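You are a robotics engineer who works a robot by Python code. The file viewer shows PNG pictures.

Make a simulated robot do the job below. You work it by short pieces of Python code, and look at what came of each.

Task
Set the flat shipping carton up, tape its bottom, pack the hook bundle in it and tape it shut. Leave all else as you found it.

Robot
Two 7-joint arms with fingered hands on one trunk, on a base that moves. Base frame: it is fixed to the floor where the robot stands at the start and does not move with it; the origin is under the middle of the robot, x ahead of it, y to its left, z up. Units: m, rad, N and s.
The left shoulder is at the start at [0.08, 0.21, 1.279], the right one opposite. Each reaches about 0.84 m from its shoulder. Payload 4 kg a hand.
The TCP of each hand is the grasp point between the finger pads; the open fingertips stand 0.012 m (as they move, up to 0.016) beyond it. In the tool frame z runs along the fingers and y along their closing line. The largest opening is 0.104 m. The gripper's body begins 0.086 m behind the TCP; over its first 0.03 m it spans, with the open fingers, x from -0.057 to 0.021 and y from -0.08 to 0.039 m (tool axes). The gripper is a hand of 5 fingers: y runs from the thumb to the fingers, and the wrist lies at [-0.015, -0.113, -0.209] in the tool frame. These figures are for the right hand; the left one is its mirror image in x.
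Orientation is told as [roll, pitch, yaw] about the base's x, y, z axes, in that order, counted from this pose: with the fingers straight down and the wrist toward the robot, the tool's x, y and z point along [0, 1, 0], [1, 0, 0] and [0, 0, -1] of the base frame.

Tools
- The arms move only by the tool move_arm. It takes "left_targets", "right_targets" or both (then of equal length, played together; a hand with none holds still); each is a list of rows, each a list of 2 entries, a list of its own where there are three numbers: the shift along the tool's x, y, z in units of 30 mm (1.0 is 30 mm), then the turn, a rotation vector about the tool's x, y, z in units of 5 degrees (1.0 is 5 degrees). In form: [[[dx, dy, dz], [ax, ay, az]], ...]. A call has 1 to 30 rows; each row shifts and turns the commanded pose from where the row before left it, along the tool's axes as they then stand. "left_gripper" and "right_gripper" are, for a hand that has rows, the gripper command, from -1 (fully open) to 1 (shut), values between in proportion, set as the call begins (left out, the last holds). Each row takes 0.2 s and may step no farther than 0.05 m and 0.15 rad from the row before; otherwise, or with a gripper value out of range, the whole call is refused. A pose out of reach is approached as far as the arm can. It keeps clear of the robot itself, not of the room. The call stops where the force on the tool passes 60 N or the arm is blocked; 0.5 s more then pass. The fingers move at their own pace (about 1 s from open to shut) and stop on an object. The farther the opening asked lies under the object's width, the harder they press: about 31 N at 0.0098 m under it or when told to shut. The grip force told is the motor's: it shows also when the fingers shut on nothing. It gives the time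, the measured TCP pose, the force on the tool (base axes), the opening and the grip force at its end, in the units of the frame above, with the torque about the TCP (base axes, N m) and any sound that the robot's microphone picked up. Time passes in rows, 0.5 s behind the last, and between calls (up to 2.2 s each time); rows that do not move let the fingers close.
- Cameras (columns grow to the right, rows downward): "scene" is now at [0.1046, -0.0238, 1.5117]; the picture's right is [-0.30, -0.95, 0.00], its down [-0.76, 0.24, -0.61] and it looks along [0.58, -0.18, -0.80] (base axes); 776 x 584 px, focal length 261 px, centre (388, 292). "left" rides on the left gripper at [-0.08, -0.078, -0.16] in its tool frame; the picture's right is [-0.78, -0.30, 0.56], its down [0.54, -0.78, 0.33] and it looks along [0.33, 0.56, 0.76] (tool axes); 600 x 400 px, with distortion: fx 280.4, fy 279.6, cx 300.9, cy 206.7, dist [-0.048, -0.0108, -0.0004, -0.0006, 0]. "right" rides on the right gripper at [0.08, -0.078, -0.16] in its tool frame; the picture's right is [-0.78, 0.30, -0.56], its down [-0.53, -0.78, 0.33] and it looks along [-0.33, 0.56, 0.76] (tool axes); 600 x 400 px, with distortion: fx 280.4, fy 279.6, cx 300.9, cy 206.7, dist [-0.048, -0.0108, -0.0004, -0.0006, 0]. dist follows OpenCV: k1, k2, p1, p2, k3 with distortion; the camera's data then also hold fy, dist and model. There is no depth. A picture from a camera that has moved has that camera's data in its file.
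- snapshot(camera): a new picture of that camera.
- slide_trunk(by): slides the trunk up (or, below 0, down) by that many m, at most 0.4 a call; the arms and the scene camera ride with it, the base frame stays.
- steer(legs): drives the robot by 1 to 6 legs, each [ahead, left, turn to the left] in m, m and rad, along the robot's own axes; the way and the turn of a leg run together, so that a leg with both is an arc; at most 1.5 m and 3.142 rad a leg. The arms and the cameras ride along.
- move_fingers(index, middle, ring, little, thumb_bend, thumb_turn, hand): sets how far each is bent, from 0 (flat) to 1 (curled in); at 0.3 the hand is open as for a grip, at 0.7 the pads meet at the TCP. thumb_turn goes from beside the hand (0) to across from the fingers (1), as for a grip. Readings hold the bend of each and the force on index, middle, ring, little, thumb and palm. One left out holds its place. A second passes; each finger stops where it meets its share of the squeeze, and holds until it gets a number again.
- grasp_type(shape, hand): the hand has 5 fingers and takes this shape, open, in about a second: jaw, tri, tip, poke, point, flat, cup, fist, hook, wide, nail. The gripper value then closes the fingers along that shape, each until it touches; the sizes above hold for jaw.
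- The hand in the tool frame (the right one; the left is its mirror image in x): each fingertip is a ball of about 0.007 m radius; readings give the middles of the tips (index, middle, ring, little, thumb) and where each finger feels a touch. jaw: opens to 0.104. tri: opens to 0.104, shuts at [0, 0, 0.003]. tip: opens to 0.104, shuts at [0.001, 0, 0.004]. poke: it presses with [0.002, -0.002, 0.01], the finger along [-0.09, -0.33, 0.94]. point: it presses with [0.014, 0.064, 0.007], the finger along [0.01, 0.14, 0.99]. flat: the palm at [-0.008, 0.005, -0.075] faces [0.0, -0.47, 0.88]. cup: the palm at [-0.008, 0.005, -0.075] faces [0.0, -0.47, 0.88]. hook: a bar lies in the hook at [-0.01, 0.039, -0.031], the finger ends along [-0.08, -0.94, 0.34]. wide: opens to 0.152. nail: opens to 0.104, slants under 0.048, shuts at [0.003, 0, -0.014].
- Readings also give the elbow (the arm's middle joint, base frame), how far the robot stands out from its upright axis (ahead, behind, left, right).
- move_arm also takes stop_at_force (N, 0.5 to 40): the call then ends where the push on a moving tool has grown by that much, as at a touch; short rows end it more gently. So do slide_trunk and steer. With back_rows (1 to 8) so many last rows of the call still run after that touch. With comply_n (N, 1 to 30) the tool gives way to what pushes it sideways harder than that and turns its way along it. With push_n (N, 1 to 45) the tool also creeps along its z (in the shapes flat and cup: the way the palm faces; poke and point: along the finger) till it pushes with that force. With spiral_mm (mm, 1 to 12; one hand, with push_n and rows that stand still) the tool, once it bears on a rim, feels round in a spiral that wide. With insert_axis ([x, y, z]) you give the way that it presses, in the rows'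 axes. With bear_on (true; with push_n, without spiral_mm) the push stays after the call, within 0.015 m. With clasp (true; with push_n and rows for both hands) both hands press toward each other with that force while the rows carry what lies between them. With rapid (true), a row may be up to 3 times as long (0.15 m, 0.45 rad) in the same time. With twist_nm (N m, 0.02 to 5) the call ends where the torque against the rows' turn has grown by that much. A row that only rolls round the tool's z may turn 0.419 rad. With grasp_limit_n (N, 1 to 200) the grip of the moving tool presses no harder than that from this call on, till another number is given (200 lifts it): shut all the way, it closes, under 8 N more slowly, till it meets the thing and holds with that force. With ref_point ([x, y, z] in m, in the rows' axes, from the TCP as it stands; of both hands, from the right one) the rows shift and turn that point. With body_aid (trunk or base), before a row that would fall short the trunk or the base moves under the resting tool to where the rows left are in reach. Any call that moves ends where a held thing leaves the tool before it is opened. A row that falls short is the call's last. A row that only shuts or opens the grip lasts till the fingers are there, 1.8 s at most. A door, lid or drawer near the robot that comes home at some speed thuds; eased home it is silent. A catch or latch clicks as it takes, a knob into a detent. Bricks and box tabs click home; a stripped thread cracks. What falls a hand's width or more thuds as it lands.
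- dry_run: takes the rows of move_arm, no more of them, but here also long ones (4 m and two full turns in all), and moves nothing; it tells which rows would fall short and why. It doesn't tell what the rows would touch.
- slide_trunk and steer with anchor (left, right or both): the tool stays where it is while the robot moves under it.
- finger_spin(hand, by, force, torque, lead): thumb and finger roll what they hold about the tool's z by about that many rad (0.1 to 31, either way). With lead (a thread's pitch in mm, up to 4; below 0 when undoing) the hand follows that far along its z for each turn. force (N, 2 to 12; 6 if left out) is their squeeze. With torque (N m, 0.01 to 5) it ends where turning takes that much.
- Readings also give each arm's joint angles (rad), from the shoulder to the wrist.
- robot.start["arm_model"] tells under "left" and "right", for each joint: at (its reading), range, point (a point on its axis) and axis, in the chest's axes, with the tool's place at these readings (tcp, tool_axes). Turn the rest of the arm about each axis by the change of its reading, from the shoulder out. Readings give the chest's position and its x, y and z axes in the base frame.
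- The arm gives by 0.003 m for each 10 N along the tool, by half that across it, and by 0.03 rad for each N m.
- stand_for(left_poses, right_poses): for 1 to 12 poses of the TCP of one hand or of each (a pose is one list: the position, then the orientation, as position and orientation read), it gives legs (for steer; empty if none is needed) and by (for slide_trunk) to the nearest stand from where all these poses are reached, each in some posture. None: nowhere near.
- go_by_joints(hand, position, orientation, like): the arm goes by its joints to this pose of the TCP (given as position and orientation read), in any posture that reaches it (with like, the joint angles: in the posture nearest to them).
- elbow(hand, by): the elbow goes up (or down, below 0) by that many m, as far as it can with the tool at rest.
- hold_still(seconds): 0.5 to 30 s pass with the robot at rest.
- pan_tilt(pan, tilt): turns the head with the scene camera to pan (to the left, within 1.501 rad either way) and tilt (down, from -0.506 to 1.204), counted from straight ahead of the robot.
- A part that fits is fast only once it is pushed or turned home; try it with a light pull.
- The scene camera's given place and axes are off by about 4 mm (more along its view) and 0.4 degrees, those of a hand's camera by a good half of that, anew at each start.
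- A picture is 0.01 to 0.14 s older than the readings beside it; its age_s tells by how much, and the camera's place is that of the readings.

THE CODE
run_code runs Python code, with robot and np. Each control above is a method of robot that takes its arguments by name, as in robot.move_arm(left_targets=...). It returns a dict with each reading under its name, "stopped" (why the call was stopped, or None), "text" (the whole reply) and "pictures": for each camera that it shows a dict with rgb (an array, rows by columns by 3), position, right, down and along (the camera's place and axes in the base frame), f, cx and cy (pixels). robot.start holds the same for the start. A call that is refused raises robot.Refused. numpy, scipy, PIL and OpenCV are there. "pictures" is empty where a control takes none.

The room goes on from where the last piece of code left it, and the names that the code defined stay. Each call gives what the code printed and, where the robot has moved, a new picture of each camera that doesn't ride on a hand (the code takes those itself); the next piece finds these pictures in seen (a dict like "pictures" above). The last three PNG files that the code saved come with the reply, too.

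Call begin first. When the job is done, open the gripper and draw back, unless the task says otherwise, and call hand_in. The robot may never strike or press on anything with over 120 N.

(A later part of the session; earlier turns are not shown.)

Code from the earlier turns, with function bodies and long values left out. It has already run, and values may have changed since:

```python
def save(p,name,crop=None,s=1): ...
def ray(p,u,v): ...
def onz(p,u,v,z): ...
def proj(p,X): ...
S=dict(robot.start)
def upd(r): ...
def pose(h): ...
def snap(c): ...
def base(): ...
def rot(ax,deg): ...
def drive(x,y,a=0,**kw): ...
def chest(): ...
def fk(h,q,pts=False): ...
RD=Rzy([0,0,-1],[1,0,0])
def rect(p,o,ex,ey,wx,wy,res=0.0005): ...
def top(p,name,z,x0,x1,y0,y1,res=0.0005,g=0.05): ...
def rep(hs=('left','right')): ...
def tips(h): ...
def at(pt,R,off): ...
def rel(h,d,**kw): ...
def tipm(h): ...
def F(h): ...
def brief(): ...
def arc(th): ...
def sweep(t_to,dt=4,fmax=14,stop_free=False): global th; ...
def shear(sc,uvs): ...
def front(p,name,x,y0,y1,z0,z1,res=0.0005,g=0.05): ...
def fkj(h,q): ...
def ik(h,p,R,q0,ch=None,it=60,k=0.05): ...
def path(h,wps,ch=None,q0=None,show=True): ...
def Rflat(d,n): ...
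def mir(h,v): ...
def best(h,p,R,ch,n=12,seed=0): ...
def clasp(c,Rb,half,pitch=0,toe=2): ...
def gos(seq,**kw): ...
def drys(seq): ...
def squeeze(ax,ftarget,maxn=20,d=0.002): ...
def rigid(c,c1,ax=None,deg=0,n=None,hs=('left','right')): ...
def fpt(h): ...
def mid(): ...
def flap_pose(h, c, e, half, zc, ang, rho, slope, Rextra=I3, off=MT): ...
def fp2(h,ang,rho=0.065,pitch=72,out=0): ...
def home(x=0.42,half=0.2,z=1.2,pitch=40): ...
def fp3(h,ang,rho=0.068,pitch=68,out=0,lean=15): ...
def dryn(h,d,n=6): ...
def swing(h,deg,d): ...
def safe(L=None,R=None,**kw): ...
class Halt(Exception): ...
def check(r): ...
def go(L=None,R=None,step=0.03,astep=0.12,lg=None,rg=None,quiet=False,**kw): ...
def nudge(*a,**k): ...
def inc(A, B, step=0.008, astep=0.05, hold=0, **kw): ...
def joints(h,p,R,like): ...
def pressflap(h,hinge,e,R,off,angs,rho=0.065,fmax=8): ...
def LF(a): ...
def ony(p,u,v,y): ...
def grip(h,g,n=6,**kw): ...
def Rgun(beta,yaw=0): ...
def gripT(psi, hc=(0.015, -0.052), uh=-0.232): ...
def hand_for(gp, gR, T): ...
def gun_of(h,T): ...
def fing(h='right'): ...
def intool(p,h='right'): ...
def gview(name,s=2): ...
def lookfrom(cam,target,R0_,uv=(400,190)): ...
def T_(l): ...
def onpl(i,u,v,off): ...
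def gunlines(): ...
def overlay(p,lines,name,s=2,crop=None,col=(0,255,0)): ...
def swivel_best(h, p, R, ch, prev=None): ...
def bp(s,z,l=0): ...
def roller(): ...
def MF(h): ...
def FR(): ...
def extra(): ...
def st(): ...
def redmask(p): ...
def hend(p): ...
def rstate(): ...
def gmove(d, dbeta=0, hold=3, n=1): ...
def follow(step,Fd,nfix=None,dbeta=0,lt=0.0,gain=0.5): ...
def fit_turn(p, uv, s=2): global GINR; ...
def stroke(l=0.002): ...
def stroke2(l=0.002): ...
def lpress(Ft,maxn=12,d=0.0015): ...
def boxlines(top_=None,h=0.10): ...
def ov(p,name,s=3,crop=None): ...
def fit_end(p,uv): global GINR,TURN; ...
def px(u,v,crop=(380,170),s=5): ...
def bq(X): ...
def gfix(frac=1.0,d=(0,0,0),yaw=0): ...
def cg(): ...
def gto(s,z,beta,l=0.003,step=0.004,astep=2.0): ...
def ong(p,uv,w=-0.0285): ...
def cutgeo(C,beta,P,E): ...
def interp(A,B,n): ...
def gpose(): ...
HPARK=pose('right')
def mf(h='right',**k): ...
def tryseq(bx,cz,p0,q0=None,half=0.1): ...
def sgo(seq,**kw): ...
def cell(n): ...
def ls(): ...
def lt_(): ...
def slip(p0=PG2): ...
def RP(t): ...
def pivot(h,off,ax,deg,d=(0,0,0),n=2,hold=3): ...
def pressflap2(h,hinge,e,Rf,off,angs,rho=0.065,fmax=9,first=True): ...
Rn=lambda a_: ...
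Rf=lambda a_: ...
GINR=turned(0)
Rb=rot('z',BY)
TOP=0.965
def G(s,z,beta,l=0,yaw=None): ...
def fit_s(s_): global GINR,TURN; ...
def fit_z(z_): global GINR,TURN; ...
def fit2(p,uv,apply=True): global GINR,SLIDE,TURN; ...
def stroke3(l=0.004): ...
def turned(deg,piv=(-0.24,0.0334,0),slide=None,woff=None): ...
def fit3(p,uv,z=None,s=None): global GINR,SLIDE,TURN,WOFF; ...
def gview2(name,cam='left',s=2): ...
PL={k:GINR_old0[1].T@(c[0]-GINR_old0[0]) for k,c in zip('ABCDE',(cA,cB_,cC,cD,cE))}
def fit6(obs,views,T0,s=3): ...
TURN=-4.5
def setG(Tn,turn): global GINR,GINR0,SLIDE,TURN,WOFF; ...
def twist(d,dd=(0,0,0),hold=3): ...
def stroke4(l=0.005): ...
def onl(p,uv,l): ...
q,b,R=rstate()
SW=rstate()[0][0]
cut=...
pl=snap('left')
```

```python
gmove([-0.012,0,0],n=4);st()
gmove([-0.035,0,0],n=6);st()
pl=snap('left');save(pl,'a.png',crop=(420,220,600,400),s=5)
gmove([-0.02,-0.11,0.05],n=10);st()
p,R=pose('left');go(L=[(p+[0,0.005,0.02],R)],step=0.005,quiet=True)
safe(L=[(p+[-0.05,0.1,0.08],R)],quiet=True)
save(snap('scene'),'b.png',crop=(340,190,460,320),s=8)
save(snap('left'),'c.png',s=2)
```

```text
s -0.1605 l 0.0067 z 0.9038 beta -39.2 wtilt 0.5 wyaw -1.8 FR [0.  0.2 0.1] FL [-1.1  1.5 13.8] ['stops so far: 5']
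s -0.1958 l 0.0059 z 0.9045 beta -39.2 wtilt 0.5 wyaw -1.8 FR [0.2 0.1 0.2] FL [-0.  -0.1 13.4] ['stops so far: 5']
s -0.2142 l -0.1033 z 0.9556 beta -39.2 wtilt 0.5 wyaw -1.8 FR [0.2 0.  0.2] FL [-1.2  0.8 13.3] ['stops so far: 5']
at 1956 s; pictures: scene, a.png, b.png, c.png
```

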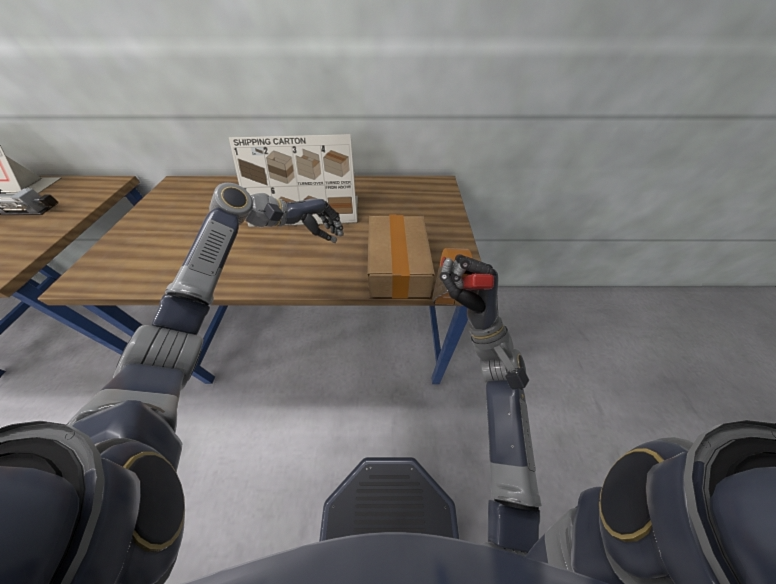

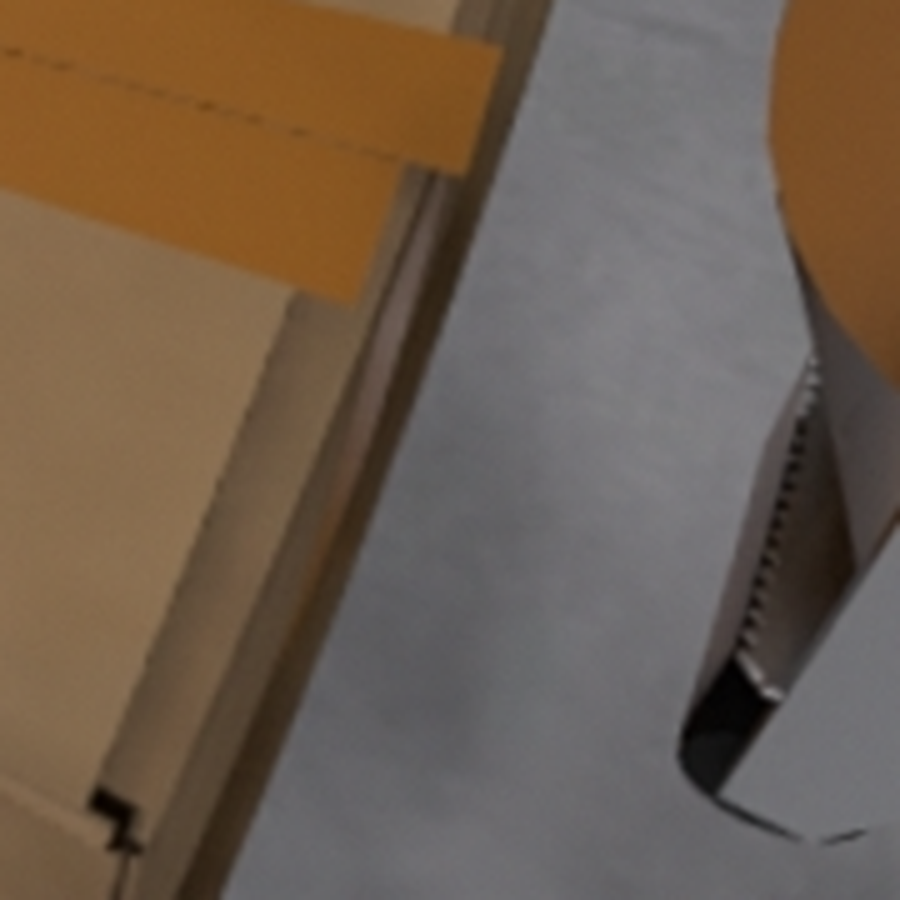

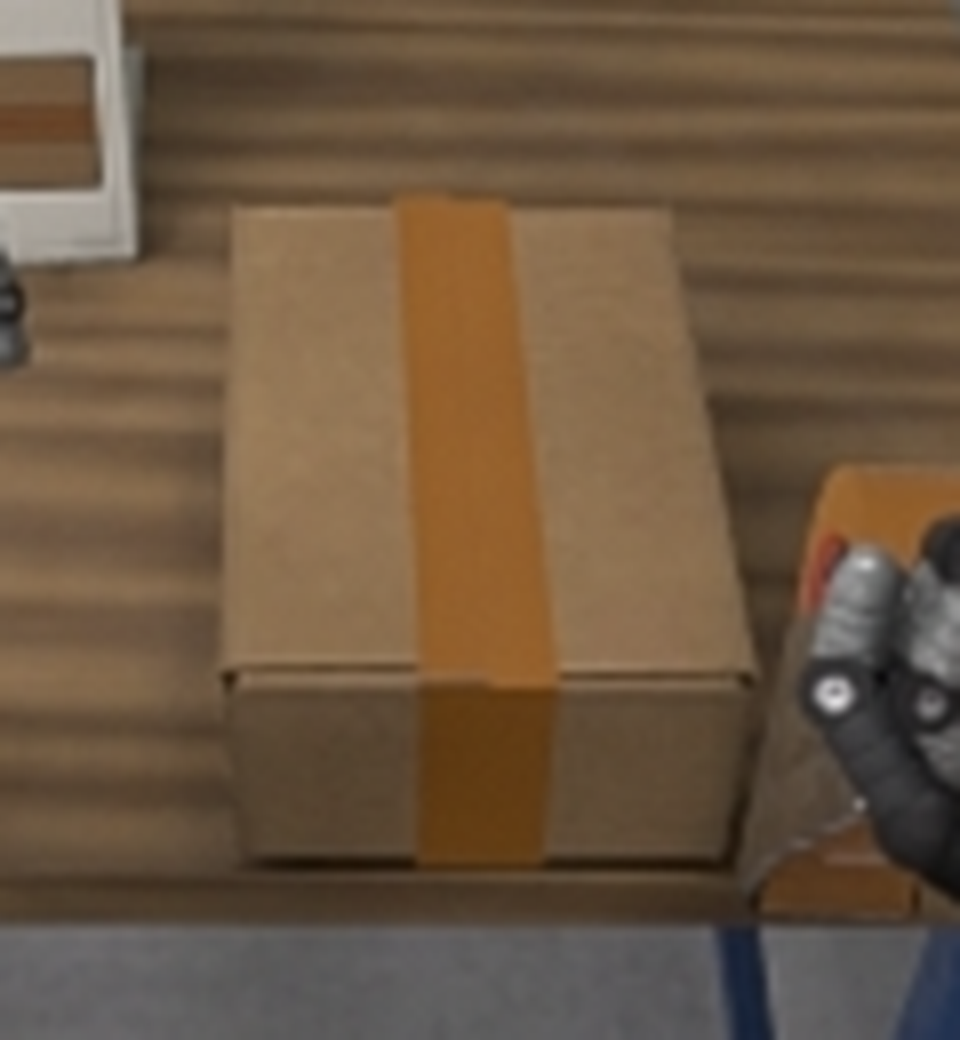

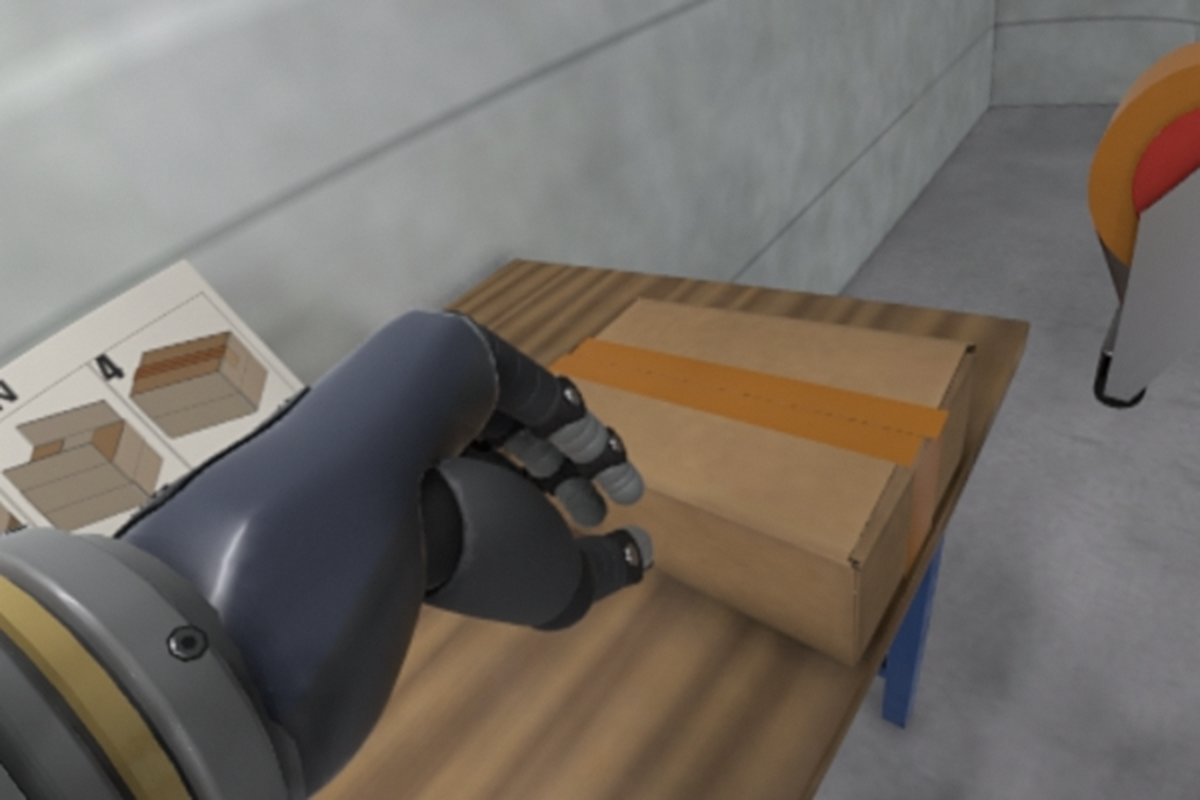

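```python
rep();print(base(),chest()[0],TURN)
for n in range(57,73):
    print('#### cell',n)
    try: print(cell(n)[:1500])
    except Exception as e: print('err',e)
```

```text
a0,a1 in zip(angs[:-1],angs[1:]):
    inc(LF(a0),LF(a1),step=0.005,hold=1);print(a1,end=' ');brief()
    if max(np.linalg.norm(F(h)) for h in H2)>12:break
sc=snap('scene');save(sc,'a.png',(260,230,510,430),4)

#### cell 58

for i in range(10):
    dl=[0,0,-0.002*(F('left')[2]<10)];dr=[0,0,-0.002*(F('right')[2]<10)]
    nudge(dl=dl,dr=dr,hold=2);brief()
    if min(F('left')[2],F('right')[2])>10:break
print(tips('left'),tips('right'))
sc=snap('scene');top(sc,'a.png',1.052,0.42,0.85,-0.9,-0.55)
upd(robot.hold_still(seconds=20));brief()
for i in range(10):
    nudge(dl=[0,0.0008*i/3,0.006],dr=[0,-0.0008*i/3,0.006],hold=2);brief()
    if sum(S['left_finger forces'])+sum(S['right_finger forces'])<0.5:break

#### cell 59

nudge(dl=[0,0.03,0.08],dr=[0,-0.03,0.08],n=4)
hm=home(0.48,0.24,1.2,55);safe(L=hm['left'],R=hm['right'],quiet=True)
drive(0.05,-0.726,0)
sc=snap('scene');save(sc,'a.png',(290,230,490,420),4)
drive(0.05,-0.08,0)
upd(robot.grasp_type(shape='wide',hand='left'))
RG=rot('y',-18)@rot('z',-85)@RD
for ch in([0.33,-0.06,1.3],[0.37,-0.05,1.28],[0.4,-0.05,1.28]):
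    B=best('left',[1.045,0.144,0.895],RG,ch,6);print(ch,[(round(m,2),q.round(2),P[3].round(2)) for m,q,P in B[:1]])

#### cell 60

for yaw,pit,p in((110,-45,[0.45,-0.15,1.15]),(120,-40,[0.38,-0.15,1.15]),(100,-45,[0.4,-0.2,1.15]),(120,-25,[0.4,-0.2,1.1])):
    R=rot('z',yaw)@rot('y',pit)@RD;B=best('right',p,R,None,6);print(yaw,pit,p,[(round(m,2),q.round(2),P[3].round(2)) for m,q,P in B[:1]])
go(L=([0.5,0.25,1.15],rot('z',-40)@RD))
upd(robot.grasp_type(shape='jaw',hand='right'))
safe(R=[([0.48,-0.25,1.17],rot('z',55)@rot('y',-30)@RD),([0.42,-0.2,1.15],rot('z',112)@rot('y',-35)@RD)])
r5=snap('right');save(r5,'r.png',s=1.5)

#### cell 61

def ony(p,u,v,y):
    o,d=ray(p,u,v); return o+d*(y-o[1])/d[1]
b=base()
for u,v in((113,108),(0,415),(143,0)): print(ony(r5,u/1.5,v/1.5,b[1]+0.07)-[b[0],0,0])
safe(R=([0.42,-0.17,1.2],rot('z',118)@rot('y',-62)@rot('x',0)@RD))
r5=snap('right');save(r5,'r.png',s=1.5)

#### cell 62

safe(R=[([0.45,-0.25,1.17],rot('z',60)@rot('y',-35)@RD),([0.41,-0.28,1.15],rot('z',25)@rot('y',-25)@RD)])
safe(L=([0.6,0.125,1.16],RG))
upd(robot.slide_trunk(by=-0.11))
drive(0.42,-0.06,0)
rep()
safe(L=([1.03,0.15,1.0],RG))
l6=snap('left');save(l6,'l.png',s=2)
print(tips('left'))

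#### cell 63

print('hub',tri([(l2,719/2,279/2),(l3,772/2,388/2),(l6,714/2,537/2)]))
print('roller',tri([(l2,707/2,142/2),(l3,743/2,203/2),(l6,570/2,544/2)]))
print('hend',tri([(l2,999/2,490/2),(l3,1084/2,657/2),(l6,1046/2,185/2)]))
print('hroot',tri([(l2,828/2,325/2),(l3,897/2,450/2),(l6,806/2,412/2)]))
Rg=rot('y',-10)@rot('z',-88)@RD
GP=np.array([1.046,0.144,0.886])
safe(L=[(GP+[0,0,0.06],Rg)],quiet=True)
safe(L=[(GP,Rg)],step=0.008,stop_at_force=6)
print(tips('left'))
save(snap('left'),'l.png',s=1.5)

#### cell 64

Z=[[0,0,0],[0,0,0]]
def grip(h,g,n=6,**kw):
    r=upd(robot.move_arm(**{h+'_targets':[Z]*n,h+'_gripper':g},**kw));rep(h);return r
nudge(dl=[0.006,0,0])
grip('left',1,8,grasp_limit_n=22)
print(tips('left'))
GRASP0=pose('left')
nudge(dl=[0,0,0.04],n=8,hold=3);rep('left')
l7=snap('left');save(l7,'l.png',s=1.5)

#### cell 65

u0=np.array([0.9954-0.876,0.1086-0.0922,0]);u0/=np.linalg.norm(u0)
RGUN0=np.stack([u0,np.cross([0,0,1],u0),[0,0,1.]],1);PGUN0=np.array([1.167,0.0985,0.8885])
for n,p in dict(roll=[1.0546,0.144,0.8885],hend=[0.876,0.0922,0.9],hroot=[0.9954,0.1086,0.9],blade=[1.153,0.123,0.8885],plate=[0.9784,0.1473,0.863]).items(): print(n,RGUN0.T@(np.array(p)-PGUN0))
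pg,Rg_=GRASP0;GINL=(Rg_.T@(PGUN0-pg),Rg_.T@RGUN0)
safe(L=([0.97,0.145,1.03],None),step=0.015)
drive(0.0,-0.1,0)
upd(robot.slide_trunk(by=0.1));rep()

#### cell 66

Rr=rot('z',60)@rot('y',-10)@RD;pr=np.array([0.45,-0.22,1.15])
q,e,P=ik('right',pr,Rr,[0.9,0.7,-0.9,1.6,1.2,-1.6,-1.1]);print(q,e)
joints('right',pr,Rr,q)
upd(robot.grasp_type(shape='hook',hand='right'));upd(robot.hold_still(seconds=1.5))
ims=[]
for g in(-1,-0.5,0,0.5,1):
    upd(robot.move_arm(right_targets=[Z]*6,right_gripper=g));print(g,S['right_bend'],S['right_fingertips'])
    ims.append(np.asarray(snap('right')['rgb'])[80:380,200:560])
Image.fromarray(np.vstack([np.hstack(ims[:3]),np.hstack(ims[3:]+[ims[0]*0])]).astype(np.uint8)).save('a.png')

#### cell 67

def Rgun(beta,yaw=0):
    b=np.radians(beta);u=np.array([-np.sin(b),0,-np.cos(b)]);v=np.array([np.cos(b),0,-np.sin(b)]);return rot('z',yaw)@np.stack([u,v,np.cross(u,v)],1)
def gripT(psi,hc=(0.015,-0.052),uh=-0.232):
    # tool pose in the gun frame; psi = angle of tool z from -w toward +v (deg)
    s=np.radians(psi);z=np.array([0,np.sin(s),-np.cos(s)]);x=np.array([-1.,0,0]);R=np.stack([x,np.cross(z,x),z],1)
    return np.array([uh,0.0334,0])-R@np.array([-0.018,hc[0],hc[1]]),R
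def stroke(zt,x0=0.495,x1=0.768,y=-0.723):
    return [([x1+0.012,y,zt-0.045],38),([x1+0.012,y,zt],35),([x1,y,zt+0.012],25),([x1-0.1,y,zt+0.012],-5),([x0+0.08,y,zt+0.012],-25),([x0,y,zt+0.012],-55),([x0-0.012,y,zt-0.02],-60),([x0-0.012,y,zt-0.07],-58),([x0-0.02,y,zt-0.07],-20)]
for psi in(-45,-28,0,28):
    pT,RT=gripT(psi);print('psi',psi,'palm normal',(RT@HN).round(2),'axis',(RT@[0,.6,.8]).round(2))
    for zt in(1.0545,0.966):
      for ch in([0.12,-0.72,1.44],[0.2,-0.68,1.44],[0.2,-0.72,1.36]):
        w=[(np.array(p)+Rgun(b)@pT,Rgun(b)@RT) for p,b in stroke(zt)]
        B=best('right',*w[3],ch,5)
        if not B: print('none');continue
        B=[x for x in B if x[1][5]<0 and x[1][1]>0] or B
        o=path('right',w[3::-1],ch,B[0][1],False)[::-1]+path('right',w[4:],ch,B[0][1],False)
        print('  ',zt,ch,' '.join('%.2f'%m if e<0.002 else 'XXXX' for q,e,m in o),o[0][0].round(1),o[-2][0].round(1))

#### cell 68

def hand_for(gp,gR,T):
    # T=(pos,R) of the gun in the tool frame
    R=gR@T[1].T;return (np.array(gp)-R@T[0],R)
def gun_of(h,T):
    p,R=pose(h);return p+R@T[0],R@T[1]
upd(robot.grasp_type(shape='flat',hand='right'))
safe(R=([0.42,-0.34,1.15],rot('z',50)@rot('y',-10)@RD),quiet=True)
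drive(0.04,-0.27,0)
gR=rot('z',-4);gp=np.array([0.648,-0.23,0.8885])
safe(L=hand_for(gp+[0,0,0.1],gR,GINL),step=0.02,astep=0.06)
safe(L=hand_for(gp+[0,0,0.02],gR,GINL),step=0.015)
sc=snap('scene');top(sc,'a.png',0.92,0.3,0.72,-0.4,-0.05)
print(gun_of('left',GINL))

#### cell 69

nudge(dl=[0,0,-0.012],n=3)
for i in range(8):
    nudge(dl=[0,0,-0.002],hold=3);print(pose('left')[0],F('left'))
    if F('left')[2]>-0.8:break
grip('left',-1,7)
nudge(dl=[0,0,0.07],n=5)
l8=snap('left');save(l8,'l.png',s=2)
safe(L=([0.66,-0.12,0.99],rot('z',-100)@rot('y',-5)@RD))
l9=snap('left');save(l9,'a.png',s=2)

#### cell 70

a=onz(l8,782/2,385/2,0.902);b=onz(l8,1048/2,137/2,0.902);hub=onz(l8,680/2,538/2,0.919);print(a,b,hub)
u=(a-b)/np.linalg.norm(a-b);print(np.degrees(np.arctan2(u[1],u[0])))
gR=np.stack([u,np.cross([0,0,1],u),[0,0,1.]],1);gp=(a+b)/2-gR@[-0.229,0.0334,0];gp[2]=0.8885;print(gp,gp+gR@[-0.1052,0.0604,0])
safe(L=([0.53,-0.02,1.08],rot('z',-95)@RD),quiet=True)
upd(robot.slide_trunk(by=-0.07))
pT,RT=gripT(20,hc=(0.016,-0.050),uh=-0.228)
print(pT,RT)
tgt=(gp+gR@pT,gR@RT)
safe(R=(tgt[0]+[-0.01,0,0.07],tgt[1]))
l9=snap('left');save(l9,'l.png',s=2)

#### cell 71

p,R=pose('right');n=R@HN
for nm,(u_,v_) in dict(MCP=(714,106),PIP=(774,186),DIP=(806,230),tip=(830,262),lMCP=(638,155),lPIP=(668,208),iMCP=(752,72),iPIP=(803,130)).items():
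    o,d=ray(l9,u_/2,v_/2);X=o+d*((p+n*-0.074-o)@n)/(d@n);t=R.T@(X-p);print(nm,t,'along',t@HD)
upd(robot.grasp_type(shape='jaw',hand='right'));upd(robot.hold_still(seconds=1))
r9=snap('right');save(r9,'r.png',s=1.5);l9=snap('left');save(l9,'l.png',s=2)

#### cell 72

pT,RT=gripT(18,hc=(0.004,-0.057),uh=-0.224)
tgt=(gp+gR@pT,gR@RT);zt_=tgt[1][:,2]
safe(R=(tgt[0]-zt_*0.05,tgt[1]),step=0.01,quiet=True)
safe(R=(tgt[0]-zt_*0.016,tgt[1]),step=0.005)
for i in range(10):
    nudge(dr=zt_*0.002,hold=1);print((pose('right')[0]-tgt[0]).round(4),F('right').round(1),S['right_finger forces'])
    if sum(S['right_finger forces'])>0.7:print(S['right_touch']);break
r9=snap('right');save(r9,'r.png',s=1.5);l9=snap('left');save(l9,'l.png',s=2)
at 1956 s; pictures: none, as the robot has not moved
```

```python
rep();print(base(),chest()[0],TURN)
A=pose('right');b=base();dB=np.array([0.03-b[0],-0.27-b[1],1.35-chest()[0][2]])
for yaw in(-4,0,4):
    PK=(np.array([0.652,-0.224,0.8885]),rot('z',yaw))
    Bp=hand_for(PK[0]+[0,-0.08,0.14],PK[1],GINR);Cp=hand_for(*PK,GINR)
    print('yaw',yaw,'tcp',Cp[0].round(3),'z',Cp[1][:,2].round(2),'tips',(Cp[0]+np.array(S['right_fingertips'])@Cp[1].T).round(3).tolist())
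    print(' open tips',(Cp[0]+np.array([[0.006,0.059,0.003],[-0.043,0.057,-0.019],[-0.058,0.06,-0.03],[-0.058,0,-0.06]])@Cp[1].T).round(3).tolist())
print('HPARK',HPARK[0],HPARK[1][:,2],HPARK[1][:,0])
wa=hand_for([0.44,-0.79,0.98],Rgun(-25,0),GINR)
o=path('right',[wa])
o=path('right',interp((wa[0]+dB,wa[1]),Bp,6)+interp(Bp,Cp,3),ch=[0.034,-0.27,1.35,0],q0=o[-1][0])
```

```text
left p [ 0.5497 -0.5585  1.0598] y [ 0.77 -0.55  0.33] z [ 0.   -0.5  -0.86] F [ 0.6 -0.6 -1.1] T [-0.02  0.01  0.01] w 0.006 g 0.0 ff [0.0, 0.0, 0.0, 0.0, 0.1, 0.0] q [ 0.59  1.06 -0.82  1.03  1.55 -1.16 -0.5 ] elb [ 0.19 -0.34  1.11]
right p [ 0.3192 -0.777   1.1869] y [ 0.51 -0.45  0.73] z [0.29 0.89 0.35] F [-0.1  0.2 -3.5] T [ 0.26  0.33 -0.02] w 0.0264 g 69.1 ff [30.5, 24.8, 10.6, 15.2, 0.0, 56.5] q [ 0.67 -0.21 -0.54  1.84 -0.76  1.    2.05] elb [-0.09 -0.87  0.97]
  | right_touch: [[0.0042, -0.0103, -0.0503], [-0.0079, -0.0107, -0.0502], [-0.024, -0.0166, -0.0552], [-0.0326, -0.0193, -0.0553], -]
  | stops so far: 5
[-0.0964 -0.6972  0.006 ] [-0.093  -0.6982  1.266 ] -9.700000000000019
yaw -4 tcp [ 0.411 -0.142  0.828] z [-0.06  0.46 -0.88] tips [[0.41, -0.173, 0.866], [0.425, -0.173, 0.866], [0.439, -0.178, 0.866], [0.451, -0.18, 0.866], [0.412, -0.139, 0.845]]
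 open tips [[0.394, -0.091, 0.852], [0.444, -0.094, 0.873], [0.459, -0.093, 0.884], [0.471, -0.159, 0.883]]
yaw 0 tcp [ 0.406 -0.159  0.828] z [-0.09  0.46 -0.88] tips [[0.407, -0.19, 0.866], [0.422, -0.189, 0.866], [0.437, -0.193, 0.866], [0.448, -0.194, 0.866], [0.407, -0.156, 0.845]]
 open tips [[0.385, -0.109, 0.852], [0.435, -0.108, 0.873], [0.45, -0.107, 0.884], [0.467, -0.172, 0.883]]
yaw 4 tcp [ 0.402 -0.177  0.828] z [-0.12  0.45 -0.88] tips [[0.406, -0.208, 0.866], [0.42, -0.205, 0.866], [0.435, -0.208, 0.866], [0.447, -0.209, 0.866], [0.402, -0.173, 0.845]]
 open tips [[0.378, -0.128, 0.852], [0.428, -0.124, 0.873], [0.442, -0.121, 0.884], [0.464, -0.185, 0.883]]
HPARK [ 0.4126 -0.1431  0.8269] [-0.0106  0.3326 -0.943 ] [-0.9933 -0.112  -0.0283]
r q [ 0.72  0.09 -0.94  1.89 -0.7   0.35  2.13] err 0.000 margin 0.67 j4 elb [-0.01 -0.93  0.97] wr [ 0.25 -0.86  1.1 ]
r q [ 0.9   0.12 -1.    1.73 -0.87  0.78  2.17] err 0.000 margin 0.83 j7 elb [ 0.11 -0.51  1.05] wr [ 0.4  -0.48  1.14]
r q [ 0.96  0.25 -1.07  1.57 -0.89  1.06  2.04] err 0.000 margin 0.91 j1 elb [ 0.14 -0.54  1.06] wr [ 0.43 -0.5   1.11]
r q [ 0.98  0.44 -1.23  1.45 -0.87  1.2   1.85] err 0.000 margin 0.80 j6 elb [ 0.16 -0.59  1.08] wr [ 0.45 -0.51  1.1 ]
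r q [ 0.94  0.61 -1.39  1.37 -0.88  1.24  1.68] err 0.000 margin 0.76 j6 elb [ 0.2  -0.63  1.1 ] wr [ 0.47 -0.51  1.1 ]
r q [ 0.85  0.72 -1.5   1.34 -1.    1.23  1.57] err 0.000 margin 0.78 j6 elb [ 0.23 -0.64  1.12] wr [ 0.48 -0.48  1.1 ]
r q [ 0.75  0.76 -1.57  1.35 -1.21  1.19  1.54] err 0.000 margin 0.82 j6 elb [ 0.25 -0.64  1.13] wr [ 0.48 -0.44  1.1 ]
r q [ 0.62  0.67 -1.5   1.19 -1.25  1.16  1.44] err 0.000 margin 0.85 j6 elb [ 0.25 -0.6   1.11] wr [ 0.48 -0.41  1.05]
r q [ 0.44  0.61 -1.4   0.99 -1.24  1.12  1.31] err 0.000 margin 0.88 j6 elb [ 0.26 -0.57  1.1 ] wr [ 0.48 -0.39  1.01]
r q [ 0.19  0.59 -1.26  0.73 -1.16  1.09  1.14] err 0.000 margin 0.69 j4 elb [ 0.27 -0.53  1.1 ] wr [ 0.48 -0.36  0.96]
at 1956 s; pictures: none, as the robot has not moved
```

```python
safe(L=[(np.array([0.38,-0.42,1.12]),rot('z',-50)@RD)],lg=-1.0,quiet=True)
safe(R=[hand_for([0.42,-0.80,0.99],Rgun(-15,0),GINR)],step=0.02,astep=0.08)
upd(robot.slide_trunk(by=1.35-chest()[0][2]))
mf(thumb_bend=0.6);mf(middle=0.93);mf(middle=1.0);mf(index=0.93);mf(index=1.0);mf(little=0.88)
print(gun_of('right',GINR)[0],pose('left')[0])
if S['right_finger forces'][5]<44:
    b=base();r=drive(b[0],-0.27,0)
    if not r['stopped']: drive(0.03,-0.27,0)
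mf(little=1.0);rep()
```

```text
right p [ 0.4177 -0.7391  1.2444] y [ 0.76 -0.47  0.45] z [0.42 0.88 0.21] F [ 0.8  0.7 -4.9] T [ 0.26  0.11 -0.02] w 0.0264 g 68.0 ff [30.0, 24.5, 10.3, 14.8, 0.0, 56.2] q [ 0.99  0.36 -1.32  1.97 -0.85 -0.01  2.54] elb [ 0.02 -1.    0.99]
  | right_touch: [[0.0037, -0.0108, -0.05], [-0.0091, -0.0106, -0.0496], [-0.0237, -0.0162, -0.0546], [-0.0331, -0.0196, -0.0562], -]
  | stops so far: 5
[0.94, 0.95, 0.94, 0.93, 0.47, 1.0] [15.8, 12.8, 11.2, 15.2, 0.0, 48.4] [-0.1 -0.2 -3.7] None ['stops so far: 5']
[0.94, 0.92, 0.94, 0.93, 0.46, 1.0] [16.2, 0.0, 11.6, 16.0, 0.1, 38.2] [-0.5 -0.3 -3.6] None ['stops so far: 5']
[0.94, 0.95, 0.94, 0.93, 0.47, 1.0] [14.8, 11.4, 10.7, 15.0, 0.0, 45.5] [-0.1 -0.5 -4. ] None ['stops so far: 5']
[0.93, 0.95, 0.94, 0.93, 0.47, 1.0] [3.8, 13.2, 11.4, 15.3, 0.1, 37.6] [-0.1  0.7 -3.5] None ['stops so far: 5']
[0.94, 0.95, 0.94, 0.93, 0.47, 1.0] [10.6, 12.1, 10.9, 15.3, 0.0, 42.0] [-0.9 -0.9 -3.5] None ['stops so far: 5']
[0.94, 0.95, 0.94, 0.87, 0.46, 1.0] [11.3, 13.8, 11.8, 0.1, 0.0, 31.3] [ 0.1 -1.3 -4.5] None ['stops so far: 5']
[ 0.4184 -0.8     1.0708] [ 0.3807 -0.4224  1.2005]
base [-0.0943 -0.28   -0.001 ] None
base [ 0.028  -0.2706  0.006 ] None
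[0.94, 0.95, 0.94, 0.92, 0.45, 1.0] [10.9, 12.7, 12.5, 11.6, 0.0, 37.6] [-0.8 -0.2 -4.5] None ['stops so far: 5']
left p [0.5056 0.0076 1.1994] y [ 0.65 -0.76  0.  ] z [ 0. -0. -1.] F [-1.  -0.9 -0.7] T [-0.02 -0.01  0.  ] w 0.0943 g 0.0 ff [0.1, 0.0, 0.0, 0.0, 0.1, 0.0] q [ 1.09  1.18 -0.92  1.67  1.49 -1.64 -0.44] elb [0.22 0.19 1.23]
right p [ 0.544  -0.3106  1.326 ] y [ 0.76 -0.47  0.45] z [0.42 0.88 0.21] F [-0.8 -0.2 -4.5] T [0.29 0.11 0.02] w 0.0396 g 42.1 ff [10.9, 12.7, 12.5, 11.6, 0.0, 37.6] q [ 1.    0.37 -1.33  1.98 -0.69 -0.03  2.39] elb [ 0.15 -0.58  1.07]
  | left_mean force: [-0.06, -0.01, -0.03]
  | right_mean force: [-0.01, -0.03, -4.17]
  | right_touch: [[0.0055, -0.0095, -0.0526], [-0.0092, -0.0114, -0.0527], [-0.0243, -0.0173, -0.0541], [-0.0326, -0.0176, -0.0541], -]
  | stops so far: 5
at 1976 s; pictures: scene
```

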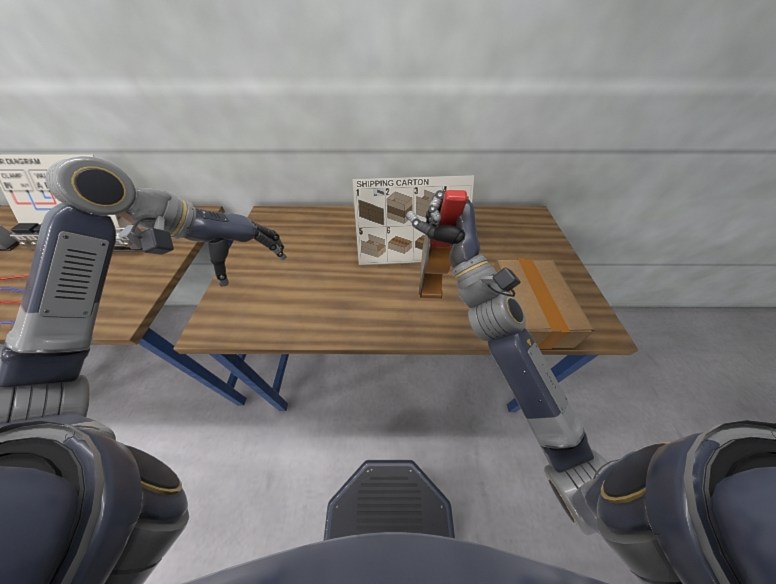

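```python
gp_,gR_=gun_of('right',GINR);GV3=[]
safe(L=(gp_+[0.05,0.18,0.08],rot('x',-18)@rot('z',-85)@RD),step=0.02,lg=0.0)
p=snap('left');GV3.append(intool(p));save(p,'a.png',s=3)
tg=gp_+gR_@[-0.09,0.04,-0.03]
w=lookfrom(gp_+[-0.1,0.27,0.10],tg,rot('z',-62)@rot('y',-30)@RD,(420,160));print(w[0]-gp_)
if safe(L=w,step=0.02):
    p=snap('left');GV3.append(intool(p));save(p,'b.png',s=3)
for i,g in enumerate(GV3):
    print(i,{k:(proj(g,GINR[0]+GINR[1]@PL[k])[0]*3).round().tolist() for k in PL})
```

```text
left p [ 0.5963 -0.1903  1.1537] y [ 0.09 -0.95  0.31] z [ 0.   -0.31 -0.95] F [-0.3 -0.3  0.7] T [-0.01 -0.    0.02] w 0.0519 g 0.1 ff [0.0, 0.1, 0.0, 0.0, 0.0, 0.0] q [ 0.5   1.13 -0.88  1.1   1.7  -1.47 -1.06] elb [0.33 0.08 1.21]
  | right_touch: [[0.0054, -0.0111, -0.0522], [-0.0094, -0.0119, -0.0525], [-0.0245, -0.016, -0.0538], [-0.0328, -0.0185, -0.0537], -]
  | stops so far: 5
[0.0579 0.1569 0.0809]
left p [ 0.6017 -0.2153  1.151 ] y [ 0.29 -0.44  0.85] z [ 0.41 -0.74 -0.52] F [-0.7  0.5 -0.9] T [-0.    0.01 -0.02] w 0.0519 g 0.0 ff [0.0, 0.0, 0.0, 0.0, 0.0, 0.0] q [ 0.62  0.49 -0.68  1.42  1.84 -0.96 -1.33] elb [0.2  0.03 1.08]
  | right_touch: [[0.0048, -0.0096, -0.0515], [-0.0101, -0.012, -0.054], [-0.024, -0.0163, -0.0543], [-0.0329, -0.0176, -0.0539], -]
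  | stops so far: 5
0 {'A': [736.0, 113.0], 'B': [913.0, 25.0], 'C': [1138.0, 491.0], 'D': [1118.0, 512.0], 'E': [877.0, 411.0]}
1 {'A': [1070.0, 236.0], 'B': [1229.0, 137.0], 'C': [1519.0, 734.0], 'D': [1488.0, 759.0], 'E': [1178.0, 546.0]}
at 1984 s; pictures: scene, a.png, b.png
```

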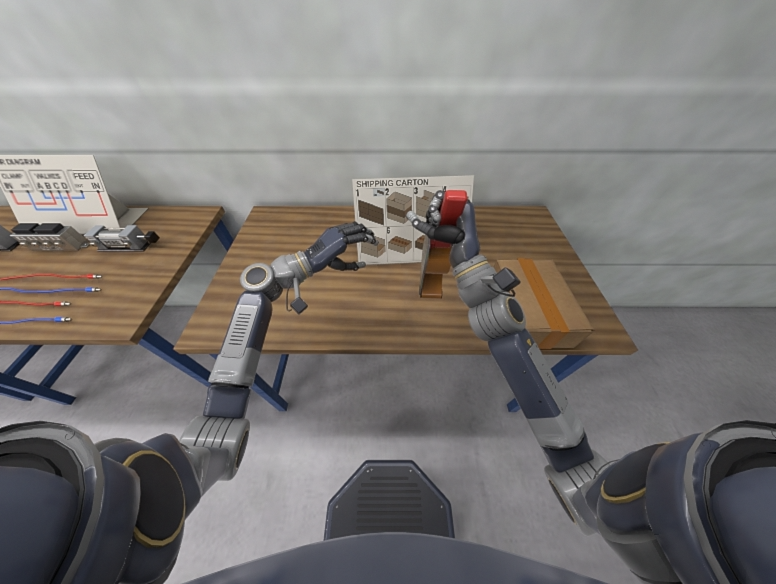

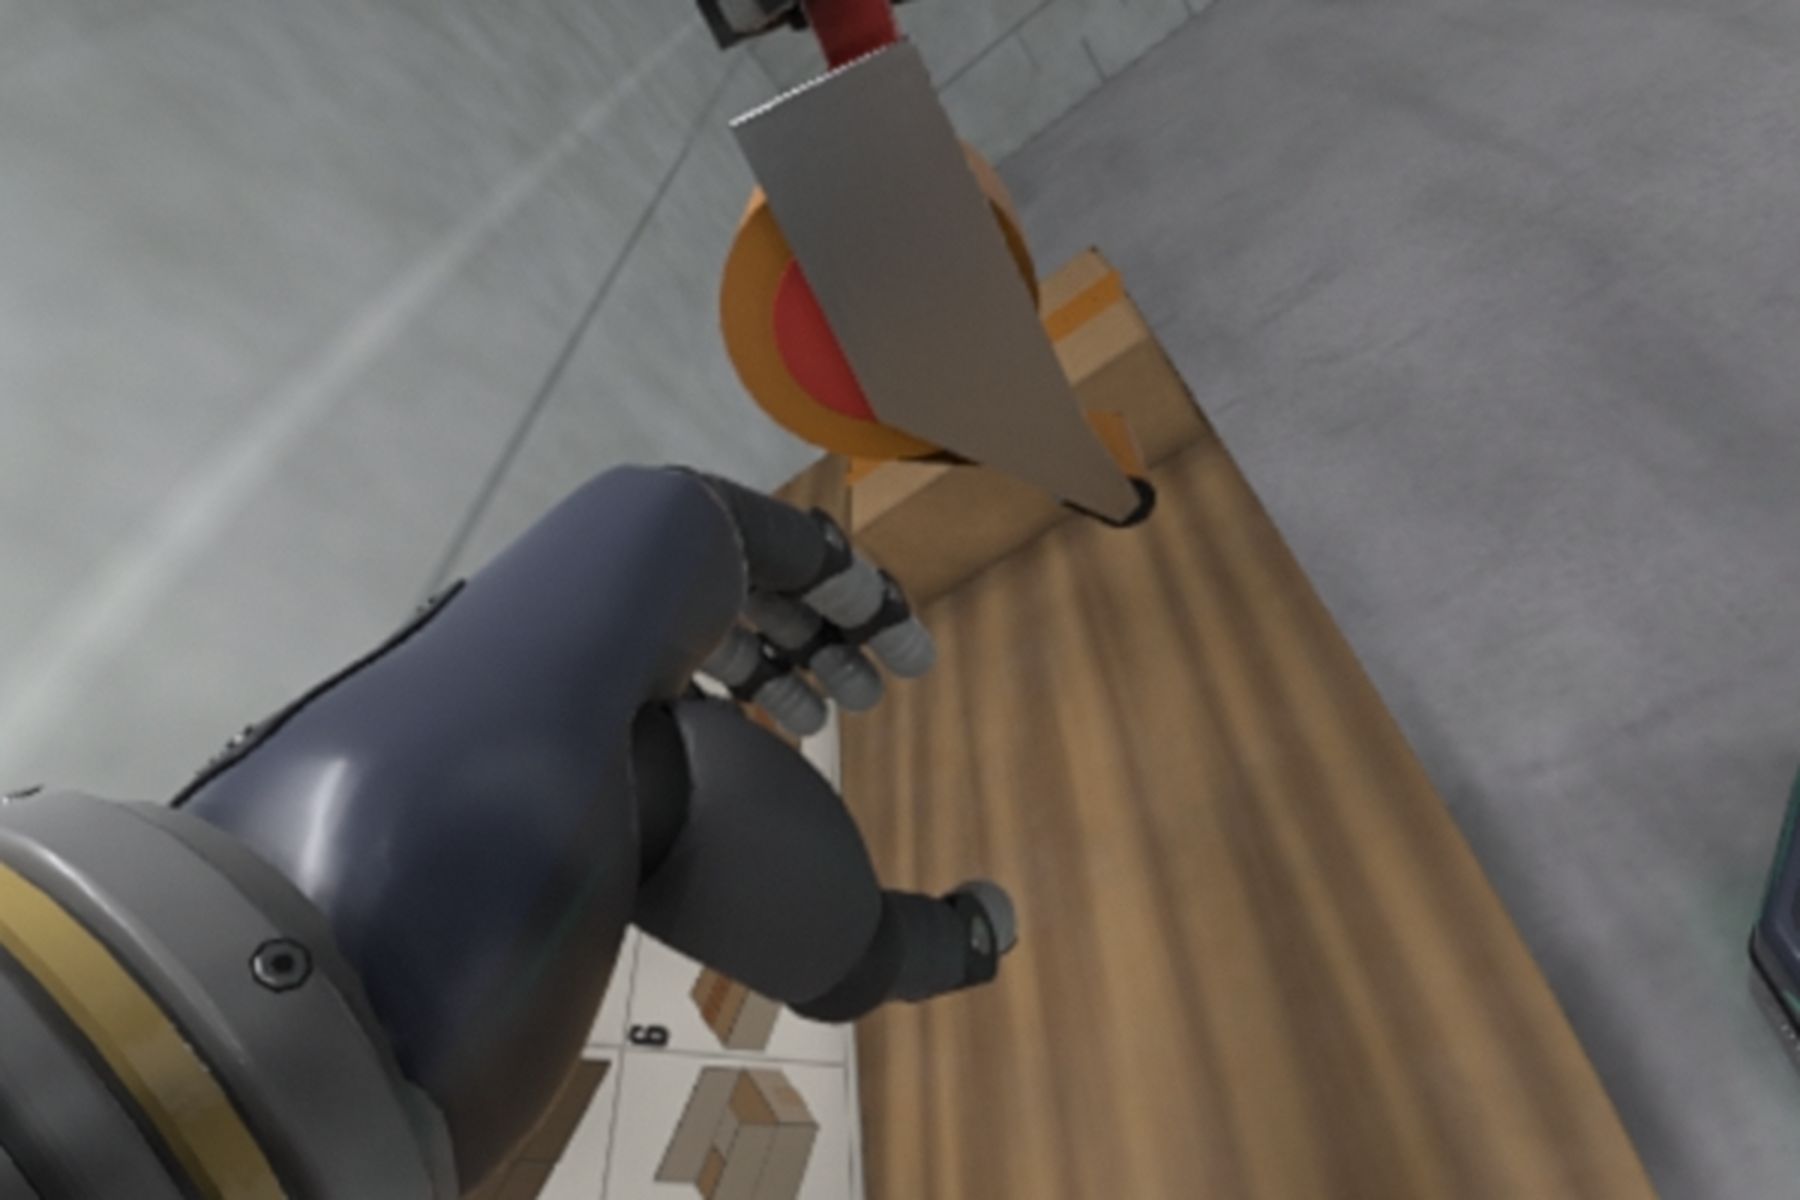

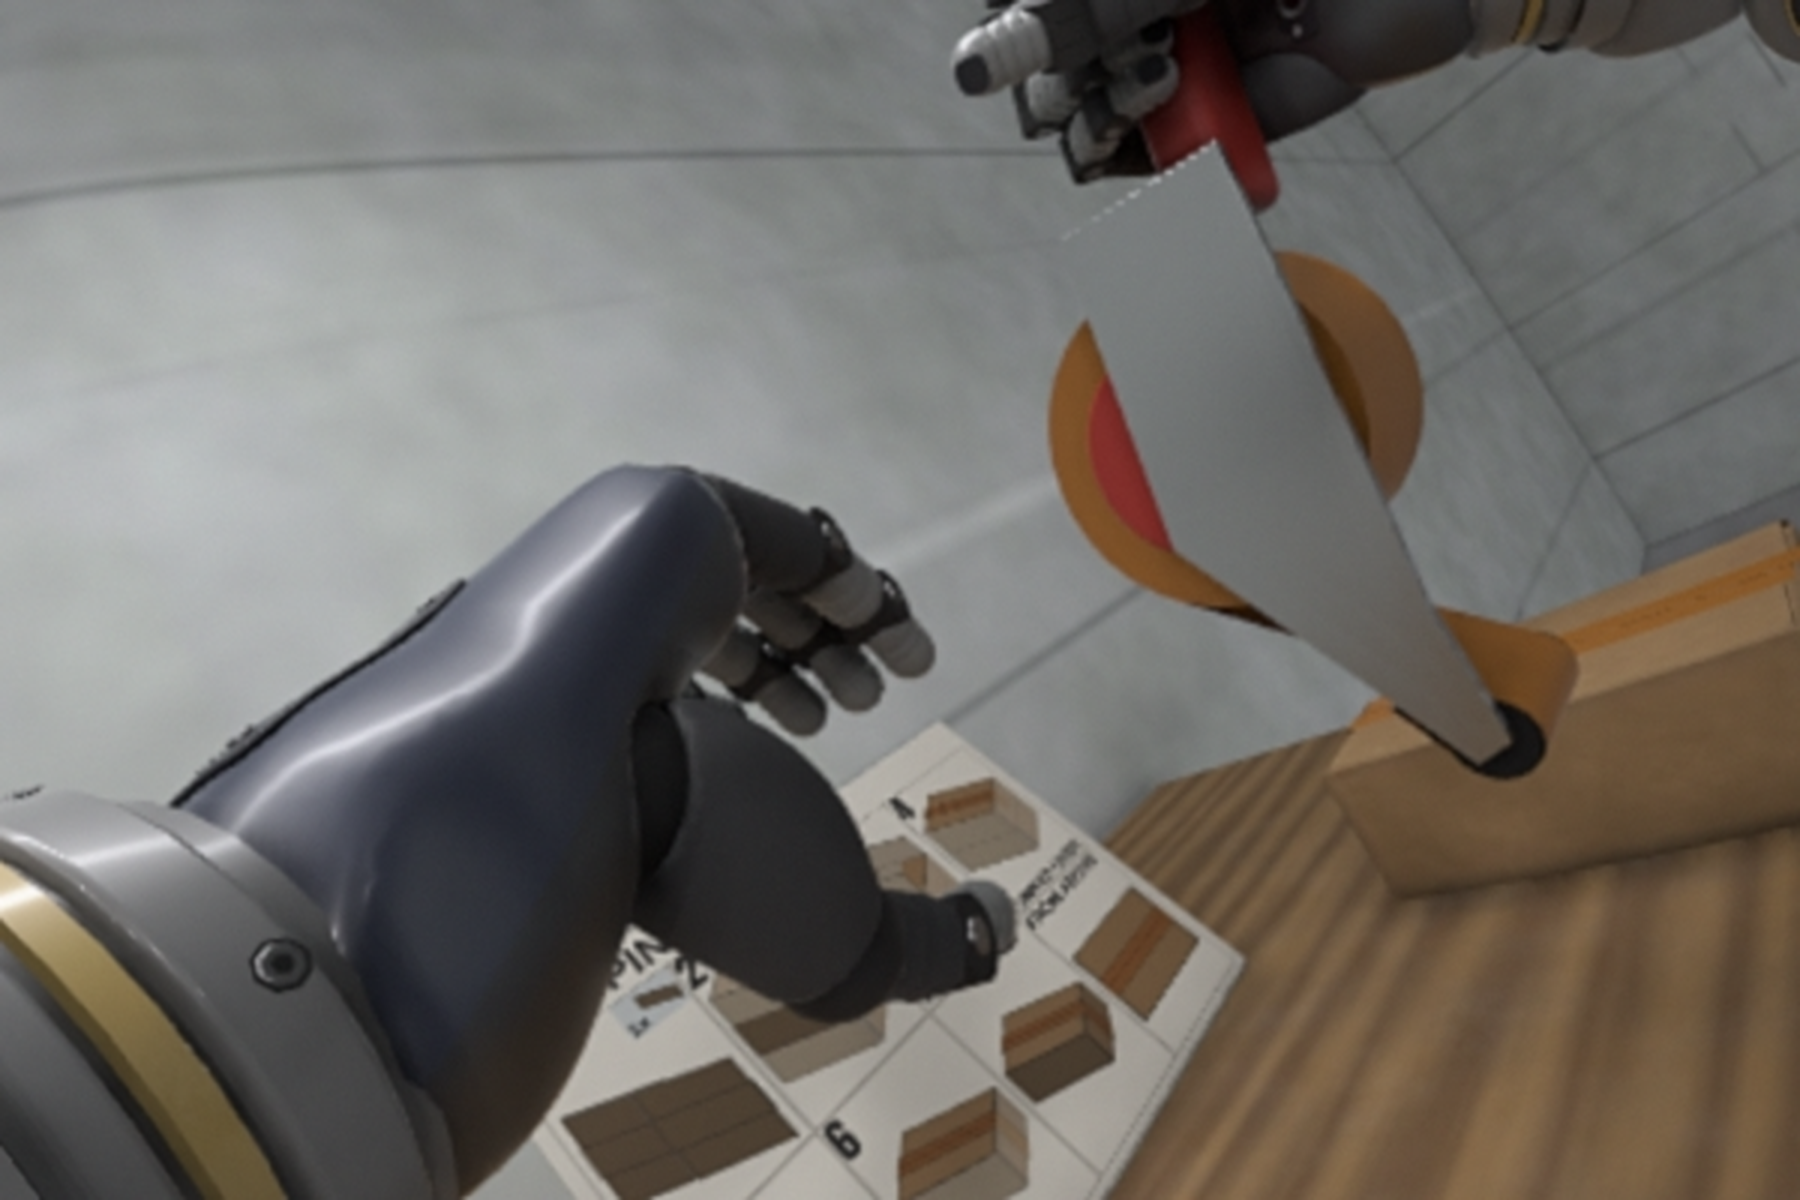

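```python
obs={0:dict(A=(732,125),B=(911,42),C=(1140,500),D=(1119,521),E=(876,421)),1:dict(A=(1062,239),B=(1214,142),C=(1512,741),D=(1479,767),E=(1174,551))}
Tn=fit6(obs,GV3,GINR);setG(Tn,-9.0)
safe(L=([0.56,0.0,1.08],rot('z',-95)@RD),lg=-1.0,step=0.025)
PK=(np.array([0.650,-0.224,0.8885]),rot('z',2))
Bp=hand_for(PK[0]+[0,-0.07,0.14],PK[1],GINR);Cp=hand_for(*PK,GINR);print(Cp[0],Cp[1][:,2])
A=pose('right')
w1=hand_for([0.60,-0.35,1.06],Rgun(-35,0),GINR)
ok=safe(R=[w1]+interp(w1,Bp,5),step=0.02,astep=0.08);fing();gpose()
l9=snap('left');gp_,gR_=gun_of('right',GINR);overlay(l9,[gp_+l@gR_.T for l in gunlines()[:5]],'l.png',2)
```

```text
shift [ 0.0004 -0.0002 -0.0033] rot [ 3.  -1.7  0. ] rms 0.77
left p [0.5605 0.0026 1.0766] y [-0.09 -1.    0.01] z [-0.   -0.01 -1.  ] F [-0.6  0.  -0.3] T [-0.01  0.03 -0.03] w 0.103 g 0.1 ff [0.0, 0.1, 0.1, 0.1, 0.0, 0.0] q [ 0.76  1.15 -0.98  1.    1.55 -1.76 -1.49] elb [0.29 0.14 1.21]
  | right_touch: [[0.0047, -0.0096, -0.0518], [-0.0104, -0.0124, -0.0529], [-0.0242, -0.0172, -0.0534], [-0.0332, -0.0179, -0.0545], -]
  | stops so far: 5
[ 0.3997 -0.1705  0.8352] [-0.1322  0.4071 -0.9038]
right p [ 0.4015 -0.2372  0.9749] y [-0.26  0.87  0.43] z [-0.14  0.41 -0.9 ] F [-0.5 -0.4 -4.8] T [ 0.03  0.56 -0.01] w 0.0398 g 45.3 ff [10.3, 13.1, 13.1, 15.6, 0.0, 37.6] q [ 0.67  0.63 -1.36  1.4  -1.46  1.28  1.73] elb [ 0.23 -0.6   1.11]
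  | right_touch: [[0.0049, -0.0096, -0.0534], [-0.0101, -0.0124, -0.0529], [-0.0241, -0.0168, -0.0537], [-0.033, -0.0183, -0.0539], -]
  | stops so far: 5
[0.95, 0.95, 0.94, 0.92, 0.45, 1.0] [10.3, 13.1, 13.1, 15.6, 0.0, 37.6] F [-0.5 -0.4 -4.8] T [ 0.03  0.56 -0.01] 
   tips [[0.0048, -0.0124, -0.0479], [-0.0098, -0.013, -0.0488], [-0.0243, -0.0177, -0.0512], [-0.0337, -0.0194, -0.0521], [-0.0231, -0.016, -0.0024]] 
   touch [[0.0049, -0.0096, -0.0534], [-0.0101, -0.0124, -0.0529], [-0.0241, -0.0168, -0.0537], [-0.033, -0.0183, -0.0539], None]
gun [ 0.6523 -0.2898  1.0269] yaw 2.2 w [0.005 0.001 1.   ] F [-0.5 -0.4 -4.8] T [ 0.03  0.56 -0.01]
at 1994 s; pictures: scene, l.png
```

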